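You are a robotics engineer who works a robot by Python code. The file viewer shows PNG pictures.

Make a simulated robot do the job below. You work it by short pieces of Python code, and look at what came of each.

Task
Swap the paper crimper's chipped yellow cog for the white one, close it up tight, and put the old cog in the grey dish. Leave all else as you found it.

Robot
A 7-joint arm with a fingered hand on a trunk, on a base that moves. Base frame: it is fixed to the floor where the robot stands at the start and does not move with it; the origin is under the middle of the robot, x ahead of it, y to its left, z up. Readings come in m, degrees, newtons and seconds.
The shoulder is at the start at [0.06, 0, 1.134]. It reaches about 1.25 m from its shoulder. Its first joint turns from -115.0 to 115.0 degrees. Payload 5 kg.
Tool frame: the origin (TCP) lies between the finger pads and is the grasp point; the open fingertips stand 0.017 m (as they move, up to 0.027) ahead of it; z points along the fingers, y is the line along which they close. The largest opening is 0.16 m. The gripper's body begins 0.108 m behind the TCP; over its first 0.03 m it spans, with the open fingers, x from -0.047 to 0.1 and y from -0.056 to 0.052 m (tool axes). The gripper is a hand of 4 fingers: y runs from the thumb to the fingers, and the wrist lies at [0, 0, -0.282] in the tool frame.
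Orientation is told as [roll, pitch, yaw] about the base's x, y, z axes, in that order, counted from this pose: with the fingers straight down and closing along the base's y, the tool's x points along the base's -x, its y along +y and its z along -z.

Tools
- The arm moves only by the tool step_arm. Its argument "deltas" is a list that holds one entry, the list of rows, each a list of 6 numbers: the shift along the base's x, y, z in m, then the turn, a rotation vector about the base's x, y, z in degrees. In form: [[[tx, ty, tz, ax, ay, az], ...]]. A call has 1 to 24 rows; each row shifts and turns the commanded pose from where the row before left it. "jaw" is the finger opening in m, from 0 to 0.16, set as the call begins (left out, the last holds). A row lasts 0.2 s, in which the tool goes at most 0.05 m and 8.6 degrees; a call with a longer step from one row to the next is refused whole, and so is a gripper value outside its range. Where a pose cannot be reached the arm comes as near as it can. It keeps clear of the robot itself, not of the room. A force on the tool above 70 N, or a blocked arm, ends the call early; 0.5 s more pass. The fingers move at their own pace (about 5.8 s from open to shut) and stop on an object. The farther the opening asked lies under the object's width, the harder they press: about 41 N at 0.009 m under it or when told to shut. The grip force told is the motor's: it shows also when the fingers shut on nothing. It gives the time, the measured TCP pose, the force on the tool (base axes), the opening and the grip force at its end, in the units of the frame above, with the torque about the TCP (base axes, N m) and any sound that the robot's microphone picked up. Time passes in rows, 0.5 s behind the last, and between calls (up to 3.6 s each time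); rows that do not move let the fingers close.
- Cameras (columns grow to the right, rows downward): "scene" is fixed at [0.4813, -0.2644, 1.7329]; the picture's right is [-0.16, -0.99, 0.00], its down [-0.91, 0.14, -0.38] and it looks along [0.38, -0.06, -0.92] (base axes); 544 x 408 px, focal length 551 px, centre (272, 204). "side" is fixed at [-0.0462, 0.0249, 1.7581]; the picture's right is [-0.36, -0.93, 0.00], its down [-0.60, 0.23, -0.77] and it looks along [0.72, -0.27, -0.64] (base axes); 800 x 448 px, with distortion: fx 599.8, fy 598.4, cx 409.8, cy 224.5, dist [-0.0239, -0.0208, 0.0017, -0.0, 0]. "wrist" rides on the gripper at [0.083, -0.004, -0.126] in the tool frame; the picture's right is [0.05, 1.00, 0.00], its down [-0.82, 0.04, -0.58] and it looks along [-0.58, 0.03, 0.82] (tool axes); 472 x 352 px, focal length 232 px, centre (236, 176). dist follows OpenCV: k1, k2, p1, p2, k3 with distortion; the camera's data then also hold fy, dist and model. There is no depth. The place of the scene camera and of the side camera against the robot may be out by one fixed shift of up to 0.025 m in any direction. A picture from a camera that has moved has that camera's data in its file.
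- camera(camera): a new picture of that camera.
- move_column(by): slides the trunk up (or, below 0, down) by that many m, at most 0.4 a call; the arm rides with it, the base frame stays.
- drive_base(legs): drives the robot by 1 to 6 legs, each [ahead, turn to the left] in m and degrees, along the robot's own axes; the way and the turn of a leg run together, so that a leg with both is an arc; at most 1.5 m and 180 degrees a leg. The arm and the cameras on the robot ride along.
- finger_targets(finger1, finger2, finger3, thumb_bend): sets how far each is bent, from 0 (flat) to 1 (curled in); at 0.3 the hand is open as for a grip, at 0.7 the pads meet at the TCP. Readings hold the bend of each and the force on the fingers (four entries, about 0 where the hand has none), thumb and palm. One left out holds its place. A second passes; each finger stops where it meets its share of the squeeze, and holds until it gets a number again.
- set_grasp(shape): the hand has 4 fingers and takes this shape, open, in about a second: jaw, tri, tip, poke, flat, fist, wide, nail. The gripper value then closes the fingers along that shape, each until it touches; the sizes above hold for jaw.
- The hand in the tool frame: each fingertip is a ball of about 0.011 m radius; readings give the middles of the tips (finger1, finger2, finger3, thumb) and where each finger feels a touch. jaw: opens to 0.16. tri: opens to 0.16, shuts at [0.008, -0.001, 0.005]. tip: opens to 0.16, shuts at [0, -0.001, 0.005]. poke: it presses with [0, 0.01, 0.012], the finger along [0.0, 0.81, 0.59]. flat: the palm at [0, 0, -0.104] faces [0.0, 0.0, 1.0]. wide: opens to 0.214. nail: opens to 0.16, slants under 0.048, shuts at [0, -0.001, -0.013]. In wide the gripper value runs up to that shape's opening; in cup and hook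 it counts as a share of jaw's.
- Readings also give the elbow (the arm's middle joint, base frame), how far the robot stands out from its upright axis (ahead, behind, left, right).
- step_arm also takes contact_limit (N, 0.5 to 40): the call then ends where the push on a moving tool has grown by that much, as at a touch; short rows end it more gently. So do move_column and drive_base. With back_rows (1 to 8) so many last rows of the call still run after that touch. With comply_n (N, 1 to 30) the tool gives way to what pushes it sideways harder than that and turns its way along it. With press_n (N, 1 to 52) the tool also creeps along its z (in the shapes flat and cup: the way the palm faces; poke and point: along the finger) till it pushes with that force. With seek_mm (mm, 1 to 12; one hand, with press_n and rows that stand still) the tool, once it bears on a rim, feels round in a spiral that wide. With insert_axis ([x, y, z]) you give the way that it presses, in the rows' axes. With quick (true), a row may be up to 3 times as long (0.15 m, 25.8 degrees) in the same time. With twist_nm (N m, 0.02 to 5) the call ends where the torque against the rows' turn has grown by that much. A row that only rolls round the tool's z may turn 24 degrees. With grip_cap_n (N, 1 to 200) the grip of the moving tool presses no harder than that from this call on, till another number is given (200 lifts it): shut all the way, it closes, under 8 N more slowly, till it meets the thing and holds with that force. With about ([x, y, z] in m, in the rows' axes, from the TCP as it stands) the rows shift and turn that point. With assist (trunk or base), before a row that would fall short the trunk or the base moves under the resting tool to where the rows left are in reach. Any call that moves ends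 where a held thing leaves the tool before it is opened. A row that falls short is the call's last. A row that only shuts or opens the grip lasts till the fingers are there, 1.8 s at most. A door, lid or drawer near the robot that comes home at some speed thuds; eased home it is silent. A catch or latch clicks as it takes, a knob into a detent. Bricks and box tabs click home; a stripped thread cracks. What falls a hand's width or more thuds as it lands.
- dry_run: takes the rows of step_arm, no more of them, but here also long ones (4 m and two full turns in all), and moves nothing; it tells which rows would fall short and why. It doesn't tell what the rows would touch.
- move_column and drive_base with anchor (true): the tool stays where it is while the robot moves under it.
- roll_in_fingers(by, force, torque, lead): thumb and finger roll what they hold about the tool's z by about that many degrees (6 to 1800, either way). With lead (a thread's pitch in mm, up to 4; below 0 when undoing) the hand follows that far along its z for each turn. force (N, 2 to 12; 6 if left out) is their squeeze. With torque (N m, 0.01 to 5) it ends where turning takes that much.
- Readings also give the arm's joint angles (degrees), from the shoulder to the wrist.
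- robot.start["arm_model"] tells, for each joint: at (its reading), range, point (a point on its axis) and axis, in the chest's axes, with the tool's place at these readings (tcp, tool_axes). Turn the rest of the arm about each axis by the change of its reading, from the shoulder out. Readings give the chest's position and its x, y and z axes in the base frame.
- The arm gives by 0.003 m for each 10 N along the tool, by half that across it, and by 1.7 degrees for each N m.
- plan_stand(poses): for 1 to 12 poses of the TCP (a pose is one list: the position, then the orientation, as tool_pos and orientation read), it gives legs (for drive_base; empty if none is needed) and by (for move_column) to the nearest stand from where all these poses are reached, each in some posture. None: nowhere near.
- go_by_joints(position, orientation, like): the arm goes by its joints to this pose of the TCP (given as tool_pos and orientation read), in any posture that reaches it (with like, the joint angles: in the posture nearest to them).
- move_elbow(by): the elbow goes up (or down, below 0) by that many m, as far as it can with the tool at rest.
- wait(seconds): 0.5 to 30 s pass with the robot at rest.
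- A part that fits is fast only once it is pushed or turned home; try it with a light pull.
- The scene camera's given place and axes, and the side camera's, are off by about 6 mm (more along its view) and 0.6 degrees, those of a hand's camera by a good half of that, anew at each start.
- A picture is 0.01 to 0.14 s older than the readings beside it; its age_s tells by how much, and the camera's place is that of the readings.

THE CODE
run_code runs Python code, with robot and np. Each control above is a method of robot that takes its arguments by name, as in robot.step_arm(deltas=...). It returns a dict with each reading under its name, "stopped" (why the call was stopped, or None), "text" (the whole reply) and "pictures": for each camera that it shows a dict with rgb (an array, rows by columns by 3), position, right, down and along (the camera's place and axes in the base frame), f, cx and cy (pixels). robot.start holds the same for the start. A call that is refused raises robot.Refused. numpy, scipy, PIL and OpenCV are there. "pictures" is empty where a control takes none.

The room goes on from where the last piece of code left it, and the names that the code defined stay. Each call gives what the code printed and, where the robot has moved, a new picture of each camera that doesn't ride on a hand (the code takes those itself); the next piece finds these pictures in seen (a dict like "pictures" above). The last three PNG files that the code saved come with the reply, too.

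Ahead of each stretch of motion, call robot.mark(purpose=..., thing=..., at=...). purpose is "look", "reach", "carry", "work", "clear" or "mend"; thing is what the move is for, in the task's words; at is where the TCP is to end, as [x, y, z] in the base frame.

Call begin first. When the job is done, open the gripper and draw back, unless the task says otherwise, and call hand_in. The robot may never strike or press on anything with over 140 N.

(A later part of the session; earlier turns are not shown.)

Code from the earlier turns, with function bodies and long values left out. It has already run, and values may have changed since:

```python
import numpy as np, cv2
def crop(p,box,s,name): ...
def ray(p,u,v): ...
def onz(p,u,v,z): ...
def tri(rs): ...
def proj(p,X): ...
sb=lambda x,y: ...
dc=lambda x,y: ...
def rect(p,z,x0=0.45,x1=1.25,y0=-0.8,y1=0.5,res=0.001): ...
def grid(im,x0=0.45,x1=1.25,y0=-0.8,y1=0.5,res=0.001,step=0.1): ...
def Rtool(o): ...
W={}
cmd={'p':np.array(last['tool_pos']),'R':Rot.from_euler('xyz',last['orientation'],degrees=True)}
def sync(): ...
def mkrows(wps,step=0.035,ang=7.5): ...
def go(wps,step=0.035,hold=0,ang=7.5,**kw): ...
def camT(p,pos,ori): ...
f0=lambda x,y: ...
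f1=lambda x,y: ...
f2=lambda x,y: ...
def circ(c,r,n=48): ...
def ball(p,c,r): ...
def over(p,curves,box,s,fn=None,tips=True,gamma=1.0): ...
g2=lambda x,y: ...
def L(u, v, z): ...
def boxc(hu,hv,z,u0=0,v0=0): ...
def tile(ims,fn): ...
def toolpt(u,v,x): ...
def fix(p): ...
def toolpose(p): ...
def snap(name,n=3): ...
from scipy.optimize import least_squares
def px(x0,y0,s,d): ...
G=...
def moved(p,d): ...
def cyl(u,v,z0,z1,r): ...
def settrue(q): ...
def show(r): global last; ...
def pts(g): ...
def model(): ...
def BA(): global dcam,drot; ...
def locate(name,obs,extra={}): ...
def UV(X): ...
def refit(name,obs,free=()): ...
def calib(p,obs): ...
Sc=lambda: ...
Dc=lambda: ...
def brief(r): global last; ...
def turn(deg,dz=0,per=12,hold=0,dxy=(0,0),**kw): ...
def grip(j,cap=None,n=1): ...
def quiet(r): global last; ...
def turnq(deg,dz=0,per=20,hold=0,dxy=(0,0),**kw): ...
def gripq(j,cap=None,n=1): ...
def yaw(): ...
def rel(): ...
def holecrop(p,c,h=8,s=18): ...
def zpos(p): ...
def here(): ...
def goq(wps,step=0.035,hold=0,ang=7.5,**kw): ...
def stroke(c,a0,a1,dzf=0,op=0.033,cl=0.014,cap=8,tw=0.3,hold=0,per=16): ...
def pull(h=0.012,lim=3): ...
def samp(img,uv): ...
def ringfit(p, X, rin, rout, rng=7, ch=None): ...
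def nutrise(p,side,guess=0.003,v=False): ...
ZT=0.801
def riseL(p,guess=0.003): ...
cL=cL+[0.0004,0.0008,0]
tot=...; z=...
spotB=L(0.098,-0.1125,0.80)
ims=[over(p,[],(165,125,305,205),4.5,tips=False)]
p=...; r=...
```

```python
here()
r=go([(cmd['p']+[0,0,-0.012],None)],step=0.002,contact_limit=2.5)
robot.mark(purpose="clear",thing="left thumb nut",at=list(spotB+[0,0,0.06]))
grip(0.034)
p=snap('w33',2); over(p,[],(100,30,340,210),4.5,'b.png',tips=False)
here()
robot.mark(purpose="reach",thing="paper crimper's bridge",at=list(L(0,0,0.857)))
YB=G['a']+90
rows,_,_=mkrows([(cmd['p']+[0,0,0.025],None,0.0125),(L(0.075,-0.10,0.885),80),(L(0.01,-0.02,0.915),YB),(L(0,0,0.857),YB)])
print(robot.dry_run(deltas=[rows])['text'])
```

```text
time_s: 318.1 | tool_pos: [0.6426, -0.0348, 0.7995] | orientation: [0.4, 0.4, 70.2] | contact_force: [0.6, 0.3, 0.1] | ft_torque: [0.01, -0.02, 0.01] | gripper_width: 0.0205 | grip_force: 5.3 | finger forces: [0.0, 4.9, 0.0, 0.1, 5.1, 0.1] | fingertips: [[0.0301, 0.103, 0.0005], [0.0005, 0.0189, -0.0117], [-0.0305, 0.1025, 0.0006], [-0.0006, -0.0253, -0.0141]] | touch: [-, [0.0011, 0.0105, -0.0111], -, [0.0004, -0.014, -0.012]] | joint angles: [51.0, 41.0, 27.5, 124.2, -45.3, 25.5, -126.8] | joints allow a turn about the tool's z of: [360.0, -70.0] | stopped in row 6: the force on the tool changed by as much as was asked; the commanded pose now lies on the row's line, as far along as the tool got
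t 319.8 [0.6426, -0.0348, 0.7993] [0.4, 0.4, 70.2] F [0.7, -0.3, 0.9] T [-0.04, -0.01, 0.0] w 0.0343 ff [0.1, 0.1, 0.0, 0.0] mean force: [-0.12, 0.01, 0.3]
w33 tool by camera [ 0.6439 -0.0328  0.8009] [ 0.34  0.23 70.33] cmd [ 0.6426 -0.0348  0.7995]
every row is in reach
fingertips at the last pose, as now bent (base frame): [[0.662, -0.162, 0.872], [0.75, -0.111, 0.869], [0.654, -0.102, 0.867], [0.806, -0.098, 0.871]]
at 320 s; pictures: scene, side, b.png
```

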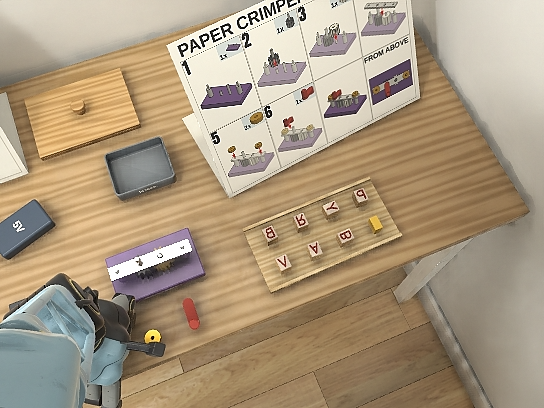

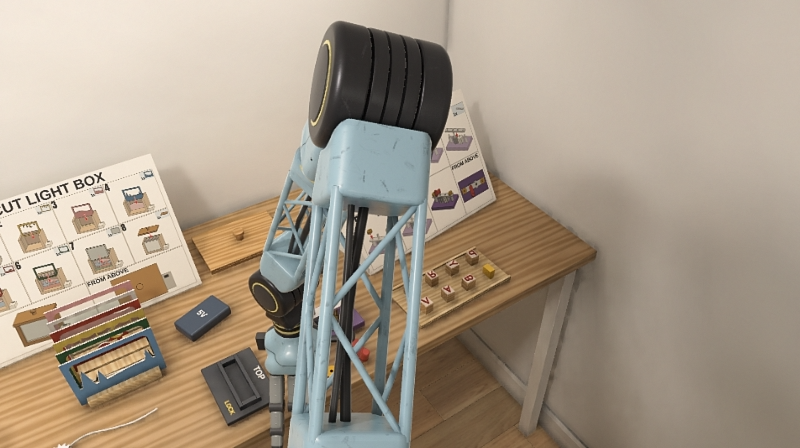

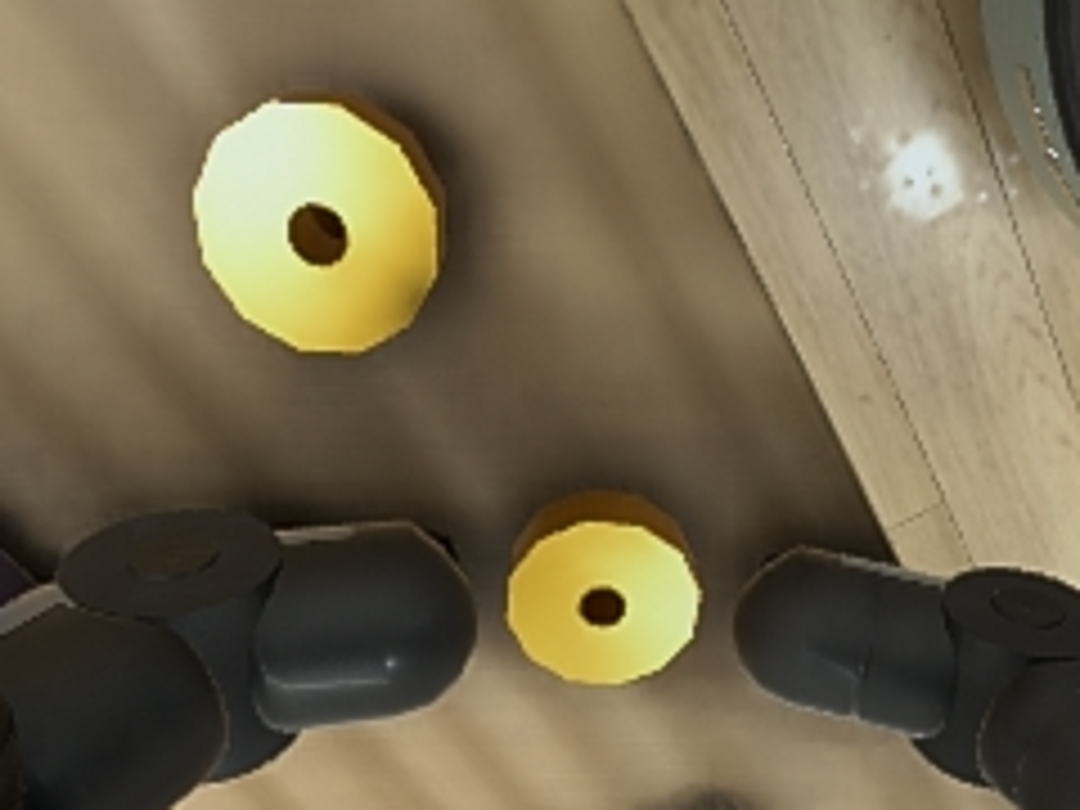

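```python
nutA=onz(W['w33'],100+318/4.5,30+234/4.5,ZT+0.0115);nutB=onz(W['w33'],100+602/4.5,30+607/4.5,ZT+0.0115);print(nutA,nutB,UV(nutA),UV(nutB))
r=go([(cmd['p']+[0,0,0.025],None,0.0125),(L(0.075,-0.10,0.885),80),(L(0,0,0.91),[1.5,0,YB])])
show(robot.set_grasp(shape='tip'))
r=go([(L(0,0,0.878),None)],step=0.003,jaw=0.04)
p=snap('w34',1); over(p,model(),(110,0,350,260),4,'a.png'); over(p,[],(150,0,320,240),4.5,'b.png',tips=False);
```

```text
[ 0.6589 -0.0897  0.8125] [ 0.6437 -0.0358  0.8125] [ 0.0406 -0.1112  0.8125] [ 0.0966 -0.1137  0.8125]
time_s: 322.0 | tool_pos: [0.7748, -0.1022, 0.9131] | orientation: [1.3, -0.1, 103.2] | contact_force: [0.5, 0.8, -0.8] | ft_torque: [-0.06, 0.0, -0.01] | gripper_width: 0.0346 | grip_force: 0.1 | finger forces: [0.0, 0.1, 0.1, 0.0, 0.1, 0.1] | fingertips: [[0.0299, 0.1255, -0.0154], [0.0, 0.028, -0.0122], [-0.0297, 0.1182, -0.01], [-0.0001, -0.0302, -0.0145]] | joint angles: [67.3, 48.0, 50.3, 101.9, -45.3, 54.3, -169.6] | joints allow a turn about the tool's z of: [360.0, -10.0]
time_s: 322.9 | tool_pos: [0.7753, -0.1032, 0.9124] | orientation: [1.1, 0.0, 102.8] | contact_force: [0.1, -0.3, 0.6] | ft_torque: [0.04, 0.0, 0.0] | gripper_width: 0.1598 | grip_force: 0.0 | finger forces: [0.0, 0.0, 0.1, 0.1, 0.0, 0.0] | fingertips: [[0.0299, 0.1255, -0.0154], [-0.0001, 0.0904, 0.0073], [-0.0302, 0.1228, -0.0143], [-0.0004, -0.0898, 0.0048]] | joint angles: [67.3, 47.9, 50.2, 102.1, -45.4, 54.0, -169.4]
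time_s: 325.6 | tool_pos: [0.7781, -0.1042, 0.88] | orientation: [1.1, 0.0, 102.8] | contact_force: [0.6, -0.5, -0.2] | ft_torque: [0.0, -0.01, 0.02] | gripper_width: 0.0434 | grip_force: 5.3 | finger forces: [0.0, 0.0, 0.0, 0.0, 0.0, 0.0] | fingertips: [[0.0296, 0.1211, -0.0114], [-0.0004, 0.0289, 0.0062], [-0.0304, 0.1209, -0.0115], [-0.0006, -0.0379, 0.0037]] | joint angles: [67.8, 52.1, 51.2, 101.9, -50.5, 53.5, -166.2] | joints allow a turn about the tool's z of: [360.0, -10.0]
w34 tool by camera [ 0.7783 -0.1041  0.8805] [  1.23  -0.15 102.87] cmd [ 0.7765 -0.1038  0.878 ]
at 326 s; pictures: scene, side, a.png, b.png
```

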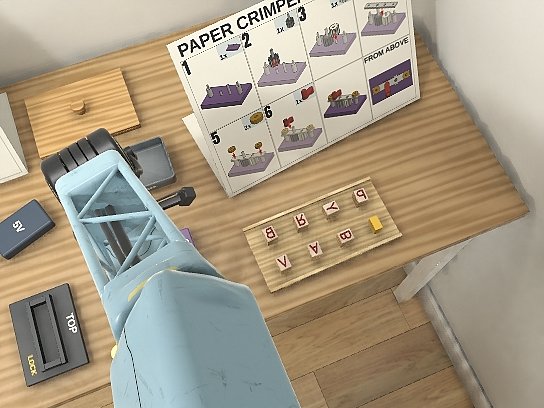

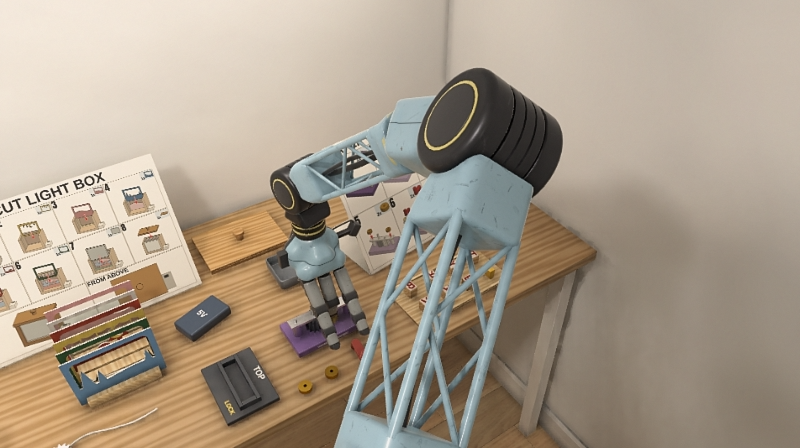

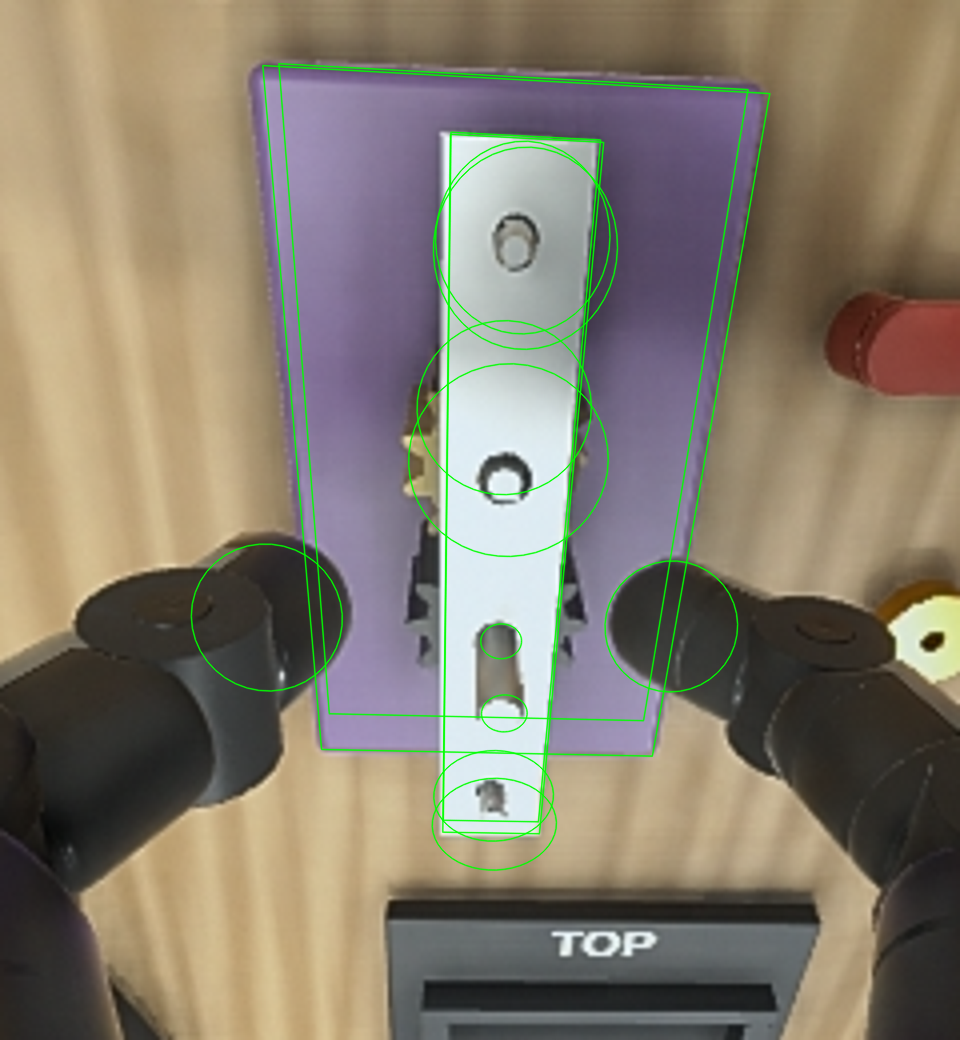

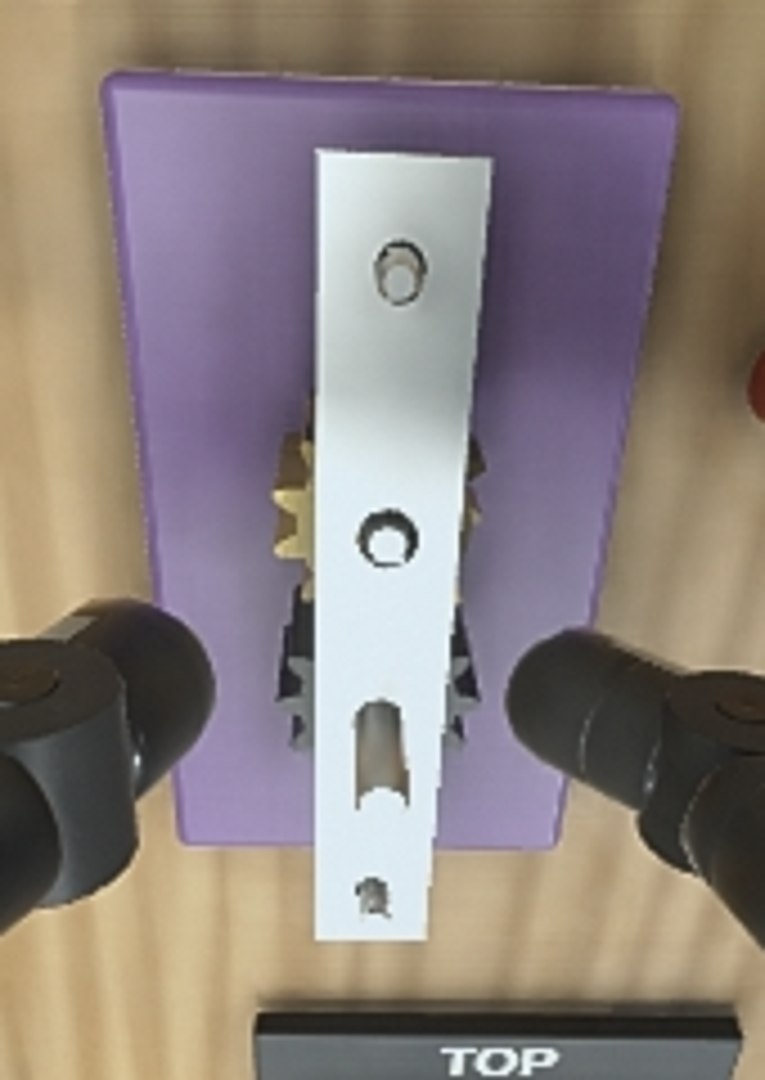

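```python
q=refit('w34',px(150,0,4.5,dict(bBR=(316,149),bFR=(494,158),bBL=(316,939),bFL=(427,941),h=(388,538),BR=(99,78),FR=(682,103),BL=(179,846),FL=(557,852))))
r=go([(L(0,-0.0006,0.8565),[1.3,0,G['a']+90])],step=0.006,contact_limit=4)
p=snap('w35',2); a=over(p,model(),(130,0,340,280),3); 
over(p,[],(150,0,320,260),4,'b.png',tips=False); tile([a],'a.png')
```

```text
crimper [ 0.7771 -0.104  13.6395] dz -0.001 rise [] cost 7.4 tool uvz [-0.0005  0.0011  0.8794]
time_s: 327.1 | tool_pos: [0.7739, -0.1059, 0.8556] | orientation: [1.2, 0.0, 103.4] | contact_force: [-0.4, -0.8, 0.8] | ft_torque: [0.03, 0.03, -0.02] | gripper_width: 0.0415 | grip_force: 0.2 | finger forces: [0.1, 0.0, 0.0, 0.0, 0.0, 0.0] | fingertips: [[0.0299, 0.125, -0.015], [0.0006, 0.03, 0.0057], [-0.0303, 0.1191, -0.0102], [-0.0002, -0.0331, 0.0041]] | joint angles: [67.0, 53.4, 49.7, 102.4, -52.1, 51.7, -165.6] | joints allow a turn about the tool's z of: [360.0, -10.0]
w35 tool by camera [ 0.775  -0.1023  0.856 ] [  1.21  -0.11 103.36] cmd [ 0.7766 -0.1041  0.8565]
at 327 s; pictures: scene, side, b.png, a.png
```

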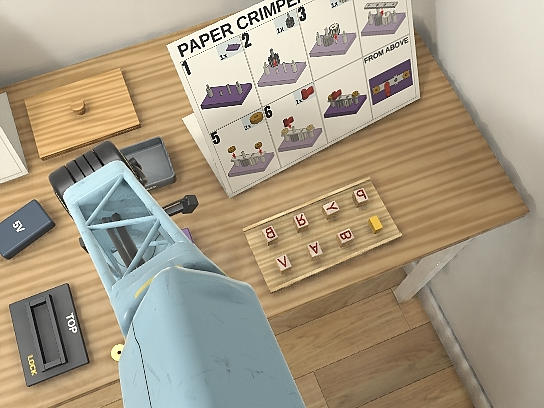

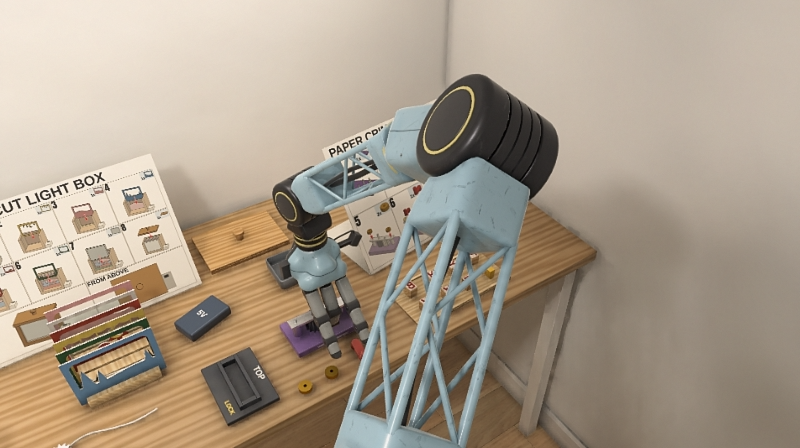

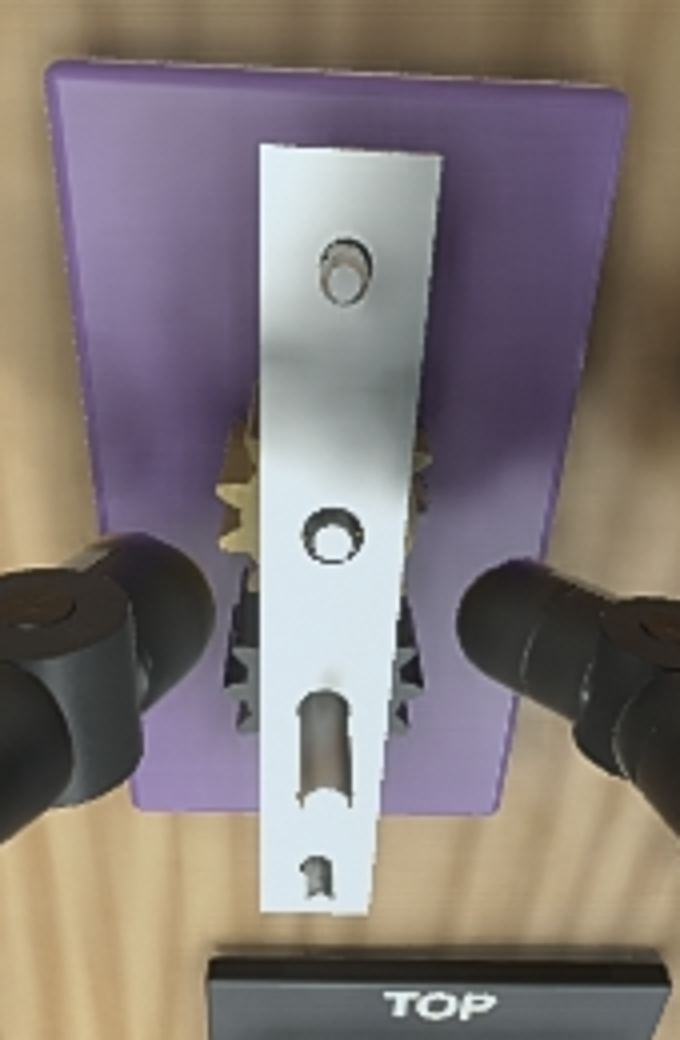

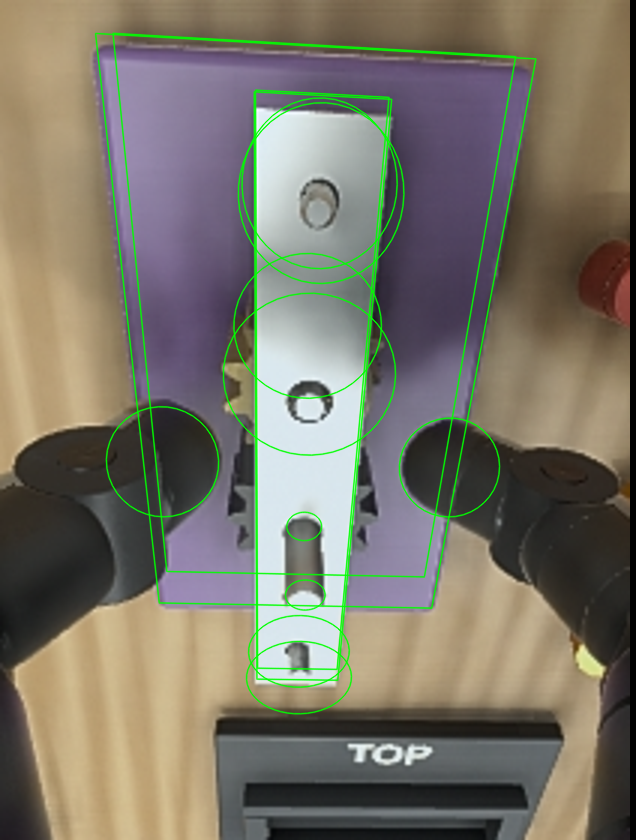

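```python
def locate(name,obs,extra={},sp=0.0015):
    Pt=pts(G); Pt.update(extra)
    def res(d):
        q=moved(W[name],d);o=[]
        for m,uv in obs.items(): o+=list((proj(q,Pt[m])-uv)/(0.8 if m in('FR','FL','BR','BL','s') else 0.35))
        return np.r_[o,d[:3]/sp,d[3:]/0.002]
    s=least_squares(res,np.zeros(6),x_scale='jac'); q=moved(W[name],s.x); settrue(q)
    print('true tool',cmd['p'],'uvz',UV(cmd['p']),'shift',s.x[:3],'cost',round(s.cost,1)); return q
q=locate('w35',px(150,0,4,dict(bBR=(260,143),bFR=(443,155),bBL=(261,912),bFL=(368,914),h=(333,535),BR=(43,66),FR=(631,97),BL=(133,810),FL=(499,815))))
tg=L(0,-0.0012,0.8565)
r=go([(tg,None)],jaw=0.01,grip_cap_n=10,hold=5)
p=snap('w36',2); over(p,[],(150,0,320,260),4,'b.png',tips=False);
```

```text
true tool [ 0.7757 -0.1045  0.8559] uvz [-0.0002 -0.0016  0.8559] shift [ 0.0008 -0.0021 -0.    ] cost 8.4
time_s: 329.2 | tool_pos: [0.7761, -0.1037, 0.8559] | orientation: [1.2, 0.0, 103.4] | contact_force: [0.1, 0.6, 0.9] | mean force: [-0.29, 0.84, 0.67] | ft_torque: [0.02, 0.04, 0.0] | gripper_width: 0.0223 | grip_force: 9.5 | finger forces: [0.1, 7.4, 0.0, 0.0, 7.0, 0.0] | fingertips: [[0.0299, 0.0985, 0.0035], [-0.0003, 0.0185, 0.0051], [-0.0307, 0.1025, 0.002], [0.0004, -0.0223, 0.0038]] | touch: [-, [0.0008, 0.0125, 0.0071], -, [0.001, -0.0131, 0.0053]] | joint angles: [67.0, 53.4, 49.7, 102.2, -51.9, 51.9, -165.7] | joints allow a turn about the tool's z of: [360.0, -10.0]
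w36 tool by camera [ 0.7788 -0.1039  0.8582] [  1.18  -0.09 103.51] cmd [ 0.776  -0.1043  0.8565]
at 329 s; pictures: scene, side, b.png
```

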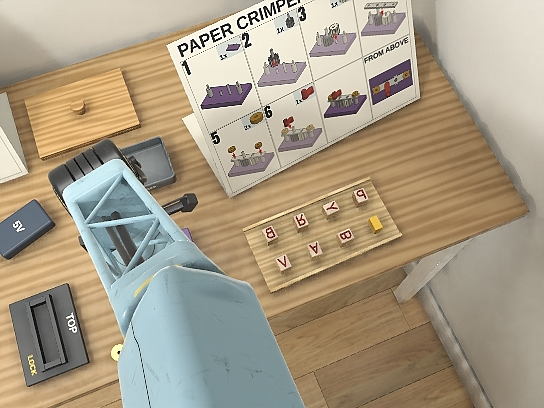

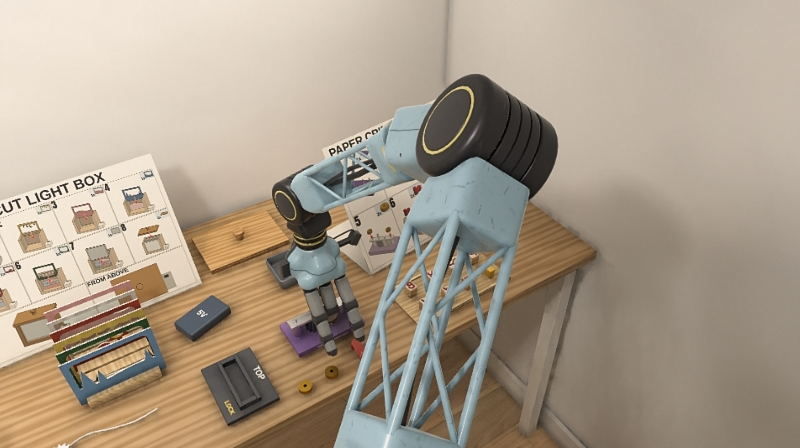

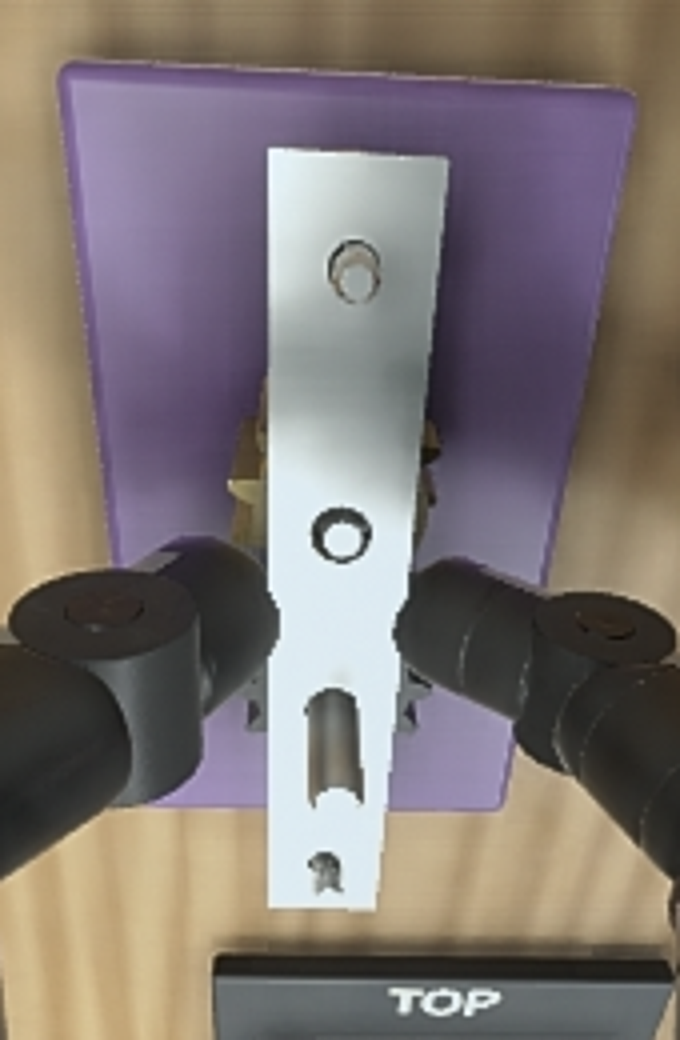

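```python
spotBr=0.5*(nutA+nutB); spotBr[2]=0.8205
robot.mark(purpose="carry",thing="paper crimper's bridge",at=list(spotBr))
r=go([(cmd['p']+[0,0,0.008],None)],step=0.002,contact_limit=3)
p=snap('w37',2); tile([over(W['w36'],[],(150,0,320,260),3.6,tips=False),over(p,[],(150,0,320,260),3.6,tips=False)],'b.png')
```

```text
time_s: 330.6 | tool_pos: [0.7755, -0.1038, 0.8633] | orientation: [1.2, 0.0, 103.4] | contact_force: [-0.6, -1.3, -0.5] | ft_torque: [0.02, 0.02, -0.03] | gripper_width: 0.0223 | grip_force: 3.8 | finger forces: [0.0, 2.6, 0.1, 0.0, 2.6, 0.1] | fingertips: [[0.0302, 0.1003, 0.0023], [-0.0003, 0.0187, 0.0064], [-0.0304, 0.1068, -0.0008], [0.0004, -0.0223, 0.0038]] | touch: [-, [0.0, 0.0096, 0.0046], -, [0.0003, -0.0105, 0.0041]] | joint angles: [67.2, 52.9, 50.2, 102.2, -51.4, 52.4, -166.1] | joints allow a turn about the tool's z of: [360.0, -10.0]
w37 tool by camera [ 0.7779 -0.1033  0.8657] [  1.28  -0.08 103.33] cmd [ 0.776  -0.1043  0.8645]
at 331 s; pictures: scene, side, b.png
```

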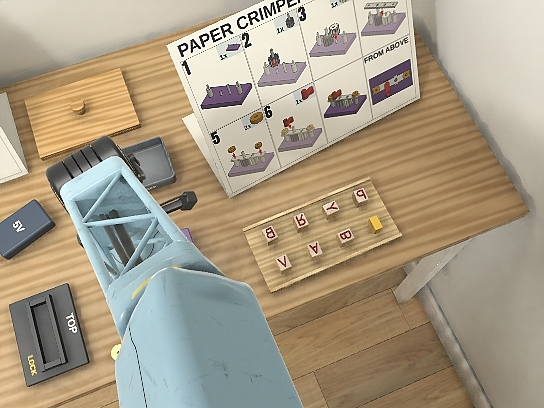

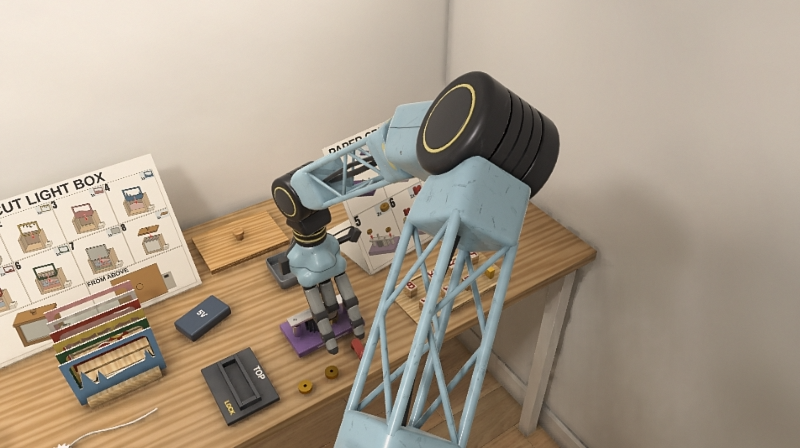

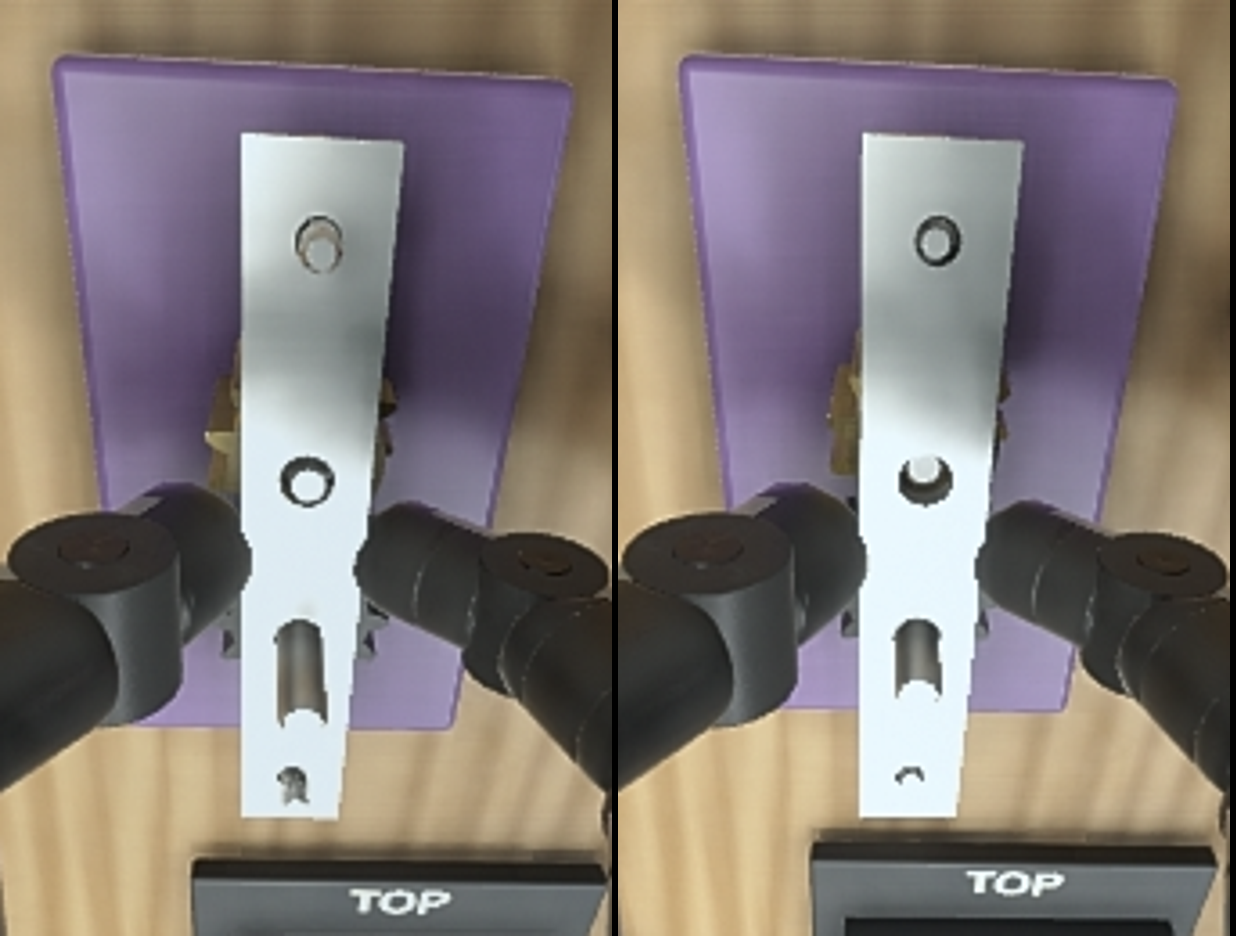

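```python
r=go([(cmd['p']+[0,0,0.027],None)],step=0.003,contact_limit=3)
p=snap('w38',2); tile([over(W['w37'],[],(150,0,320,260),3.6,tips=False),over(p,[],(150,0,320,260),3.6,tips=False)],'b.png')
```

```text
time_s: 332.8 | tool_pos: [0.7753, -0.1046, 0.8906] | orientation: [1.2, 0.0, 103.4] | contact_force: [-0.5, 0.5, -0.2] | ft_torque: [0.01, 0.02, 0.05] | gripper_width: 0.0223 | grip_force: 3.8 | finger forces: [0.0, 2.6, 0.1, 0.1, 2.5, 0.0] | fingertips: [[0.0298, 0.1018, 0.0011], [-0.0003, 0.0187, 0.0064], [-0.0294, 0.1118, -0.0043], [0.0004, -0.0223, 0.0038]] | touch: [-, [-0.0004, 0.0099, 0.0047], -, [0.0001, -0.0116, 0.0041]] | joint angles: [68.2, 51.0, 51.7, 102.1, -49.5, 54.1, -167.3] | joints allow a turn about the tool's z of: [360.0, -10.0]
w38 tool by camera [ 0.7774 -0.1032  0.8914] [  1.17  -0.09 103.46] cmd [ 0.776  -0.1043  0.8915]
at 333 s; pictures: scene, side, b.png
```

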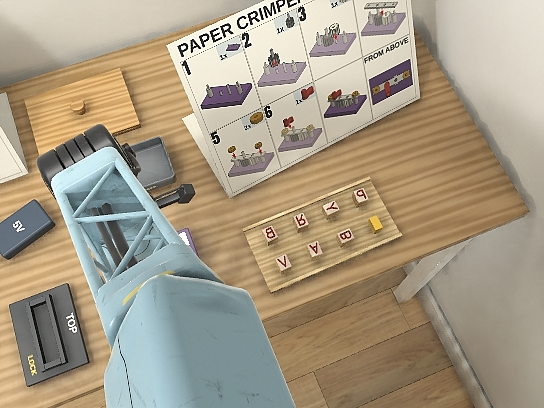

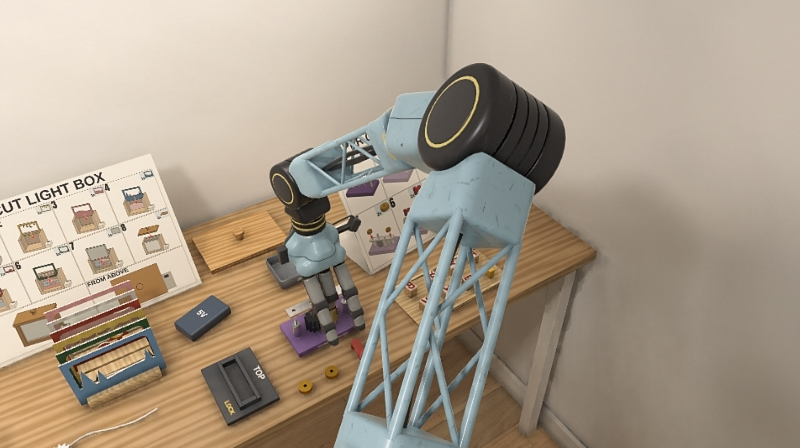

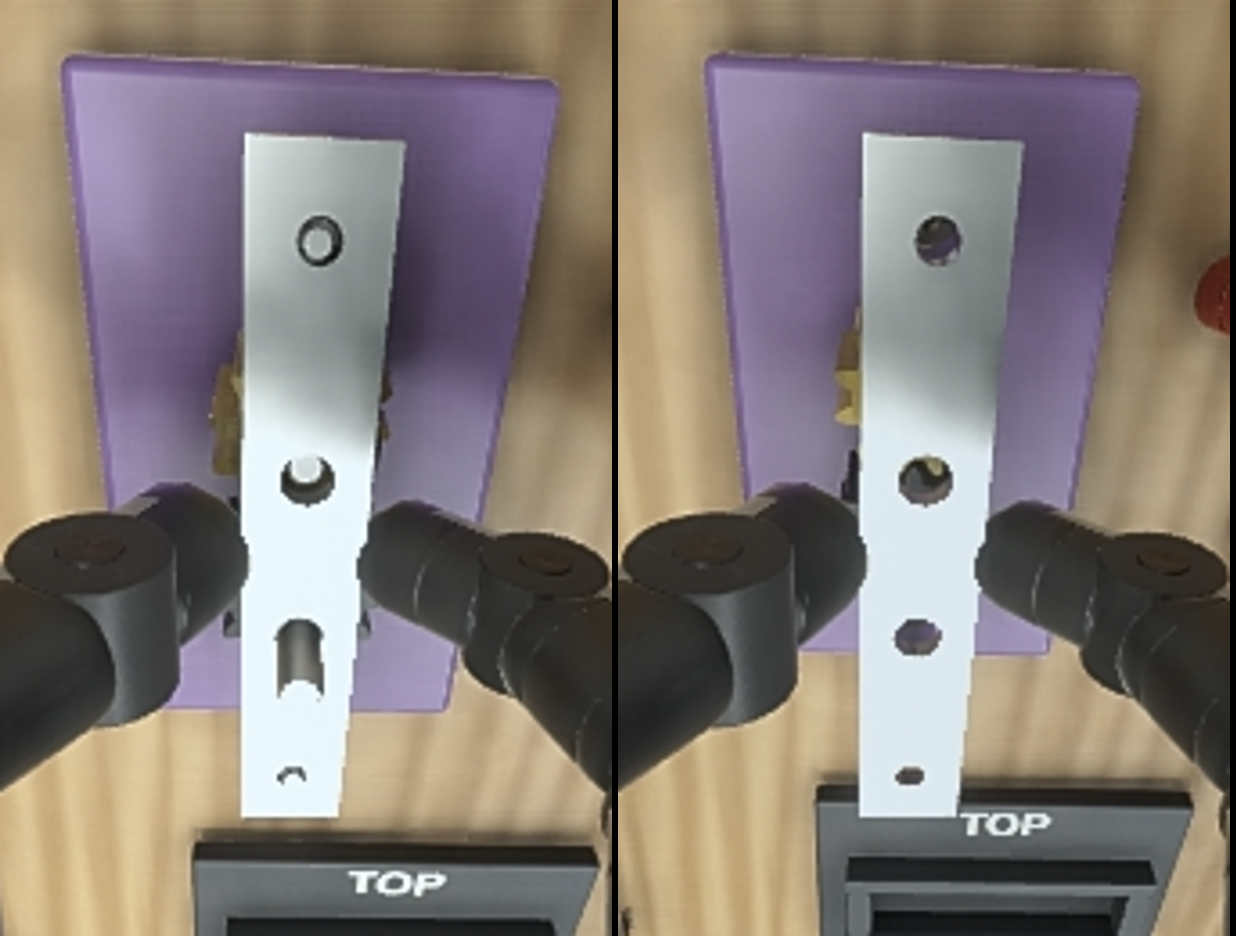

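```python
r=go([(cmd['p']+[0,0,0.012],None,0.012),(L(0.02,-0.055,0.90),None)],step=0.02)
p=snap('w39',2); over(p,[],(60,0,260,200),5,'a.png',tips=False)
r=go([(np.r_[spotBr[:2],0.865],None),(np.r_[spotBr[:2],0.832],None,0.012)],step=0.02)
p=snap('w40',2); over(p,[circ(nutA,0.013),circ(nutB,0.013)],(100,0,370,260),4,'b.png',tips=False);
```

```text
time_s: 334.1 | tool_pos: [0.7195, -0.098, 0.8995] | orientation: [1.5, 0.0, 103.9] | contact_force: [-0.5, -0.2, -0.3] | ft_torque: [0.01, 0.02, 0.02] | gripper_width: 0.0223 | grip_force: 4.4 | finger forces: [0.1, 2.7, 0.0, 0.1, 2.6, 0.0] | fingertips: [[0.0298, 0.1018, 0.0011], [-0.0003, 0.0187, 0.0064], [-0.0294, 0.1118, -0.0043], [0.0004, -0.0223, 0.0038]] | touch: [-, [0.0001, 0.0101, 0.0047], -, [-0.0008, -0.0117, 0.0037]] | joint angles: [72.3, 46.6, 53.5, 111.0, -49.6, 50.9, -165.4] | joints allow a turn about the tool's z of: [360.0, -20.0]
w39 tool by camera [ 0.7192 -0.0975  0.8991] [  1.45  -0.11 103.92] cmd [ 0.719  -0.0975  0.9   ]
time_s: 336.2 | tool_pos: [0.6509, -0.0622, 0.833] | orientation: [1.6, -0.1, 103.9] | contact_force: [0.0, 0.0, -0.7] | ft_torque: [-0.02, -0.03, 0.03] | gripper_width: 0.0223 | grip_force: 4.6 | finger forces: [0.0, 2.6, 0.0, 0.0, 2.6, 0.0] | fingertips: [[0.0298, 0.1018, 0.0011], [-0.0003, 0.0187, 0.0064], [-0.0294, 0.1118, -0.0043], [0.0004, -0.0223, 0.0038]] | touch: [-, [0.0005, 0.0095, 0.0049], -, [0.0005, -0.0105, 0.0045]] | joint angles: [69.0, 46.4, 47.8, 122.0, -57.3, 40.3, -154.4] | joints allow a turn about the tool's z of: [360.0, -30.0]
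w40 tool by camera [ 0.6519 -0.061   0.8335] [  1.62  -0.11 103.83] cmd [ 0.6513 -0.0627  0.832 ]
at 336 s; pictures: scene, side, a.png, b.png
```

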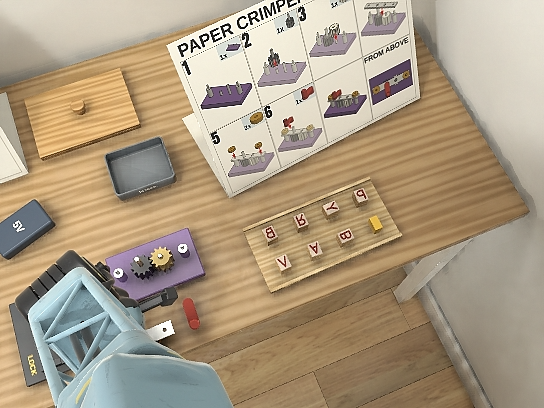

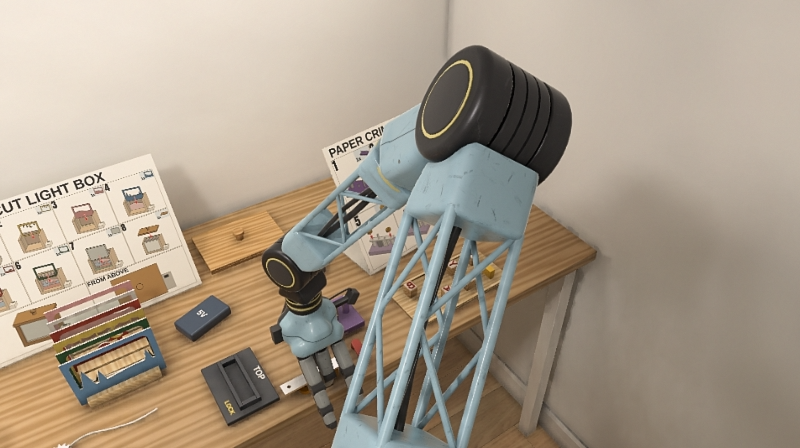

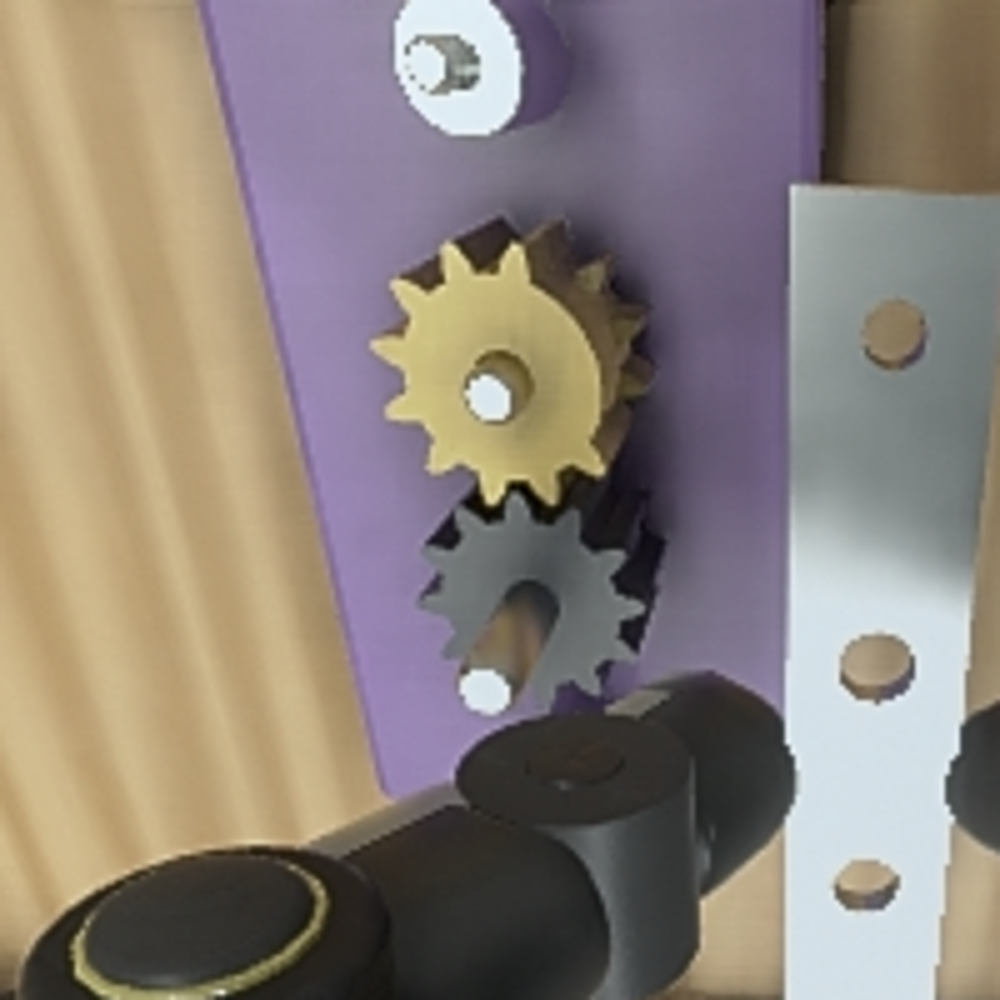

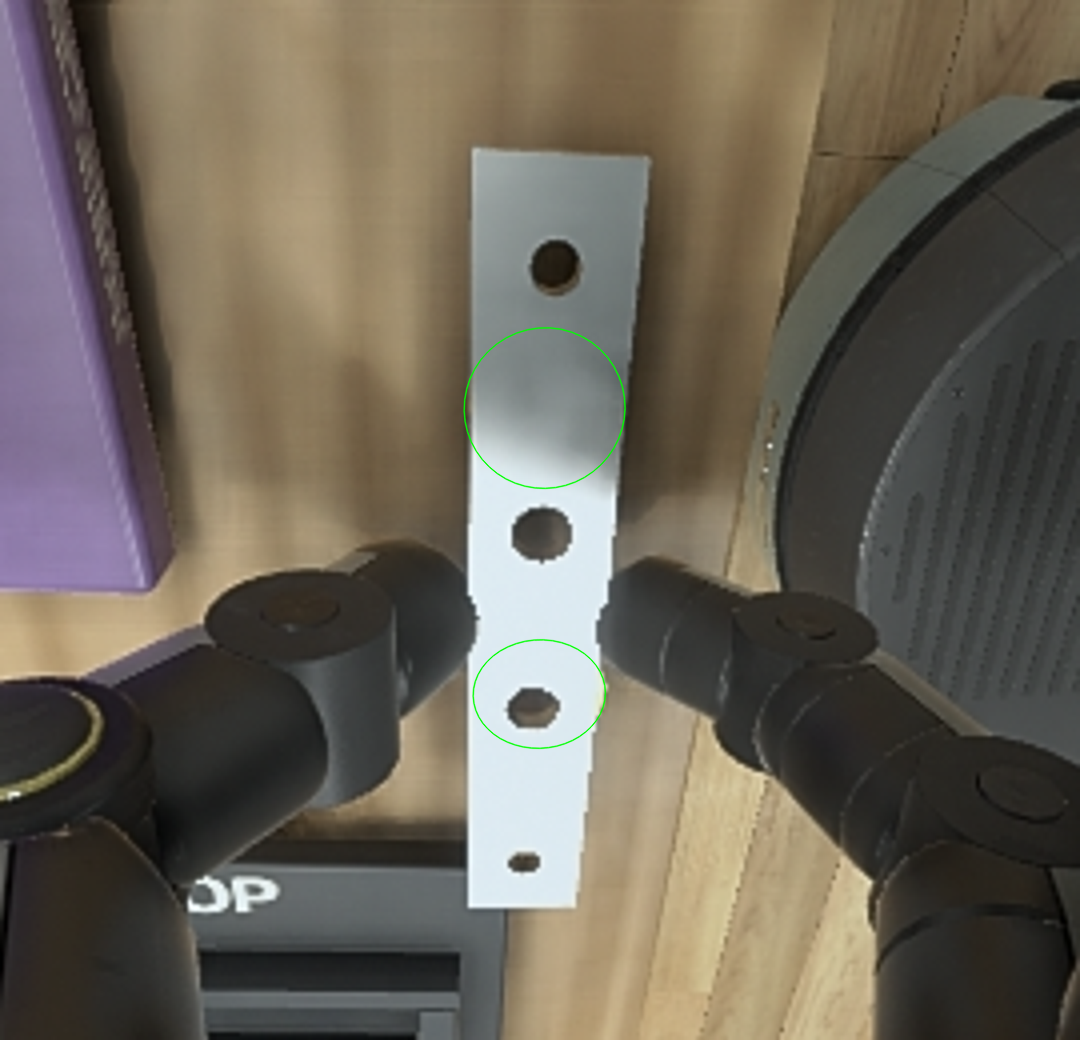

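```python
r=go([(cmd['p']+[0,0,-0.016],None)],step=0.002,contact_limit=2.5)
p=snap('w41',2)
robot.mark(purpose="clear",thing="paper crimper's bridge",at=list(spotBr+[0,0,0.06]))
r=go([(cmd['p']+[0,0,0.0],None)],jaw=0.036)
p=snap('w42',2); tile([over(W['w41'],[],(150,0,320,260),3.6,tips=False),over(p,[],(150,0,320,260),3.6,tips=False)],'b.png')
```

```text
time_s: 338.5 | tool_pos: [0.6504, -0.0635, 0.8179] | orientation: [1.6, -0.1, 103.9] | contact_force: [0.3, 0.4, 1.2] | ft_torque: [-0.02, 0.03, -0.02] | gripper_width: 0.0223 | grip_force: 5.5 | finger forces: [0.0, 3.9, 0.0, 0.0, 3.8, 0.0] | fingertips: [[0.0307, 0.0987, 0.0017], [0.0003, 0.019, 0.0042], [-0.0301, 0.1052, -0.0002], [-0.0006, -0.0238, 0.0026]] | touch: [-, [0.0, 0.0098, 0.0052], -, [0.0002, -0.0122, 0.0041]] | joint angles: [68.1, 47.3, 46.3, 121.9, -58.6, 39.2, -153.5] | joints allow a turn about the tool's z of: [360.0, -30.0] | stopped in row 8: the force on the tool changed by as much as was asked; the commanded pose now lies on the row's line, as far along as the tool got
w41 tool by camera [ 0.6507 -0.0618  0.8197] [  1.59  -0.22 103.9 ] cmd [ 0.6504 -0.0635  0.8179]
time_s: 340.0 | tool_pos: [0.6503, -0.0636, 0.8184] | orientation: [1.5, -0.1, 103.9] | contact_force: [-0.9, 0.3, 3.2] | mean force: [-0.12, -0.22, 1.3] | ft_torque: [0.02, -0.04, 0.02] | gripper_width: 0.0387 | grip_force: 0.1 | finger forces: [0.1, 0.1, 0.0, 0.0, 2.3, 0.0] | fingertips: [[0.0302, 0.1227, -0.0133], [-0.0005, 0.0272, 0.006], [-0.0298, 0.1201, -0.0105], [-0.0001, -0.0329, 0.0043]] | touch: [-, -, -, [0.0018, -0.037, 0.0189]] | joint angles: [68.1, 47.2, 46.3, 122.0, -58.7, 39.1, -153.4] | joints allow a turn about the tool's z of: [360.0, -30.0]
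w42 tool by camera [ 0.6506 -0.0619  0.8201] [  1.49  -0.21 103.89] cmd [ 0.6504 -0.0635  0.8179]
at 340 s; pictures: scene, side, b.png
```

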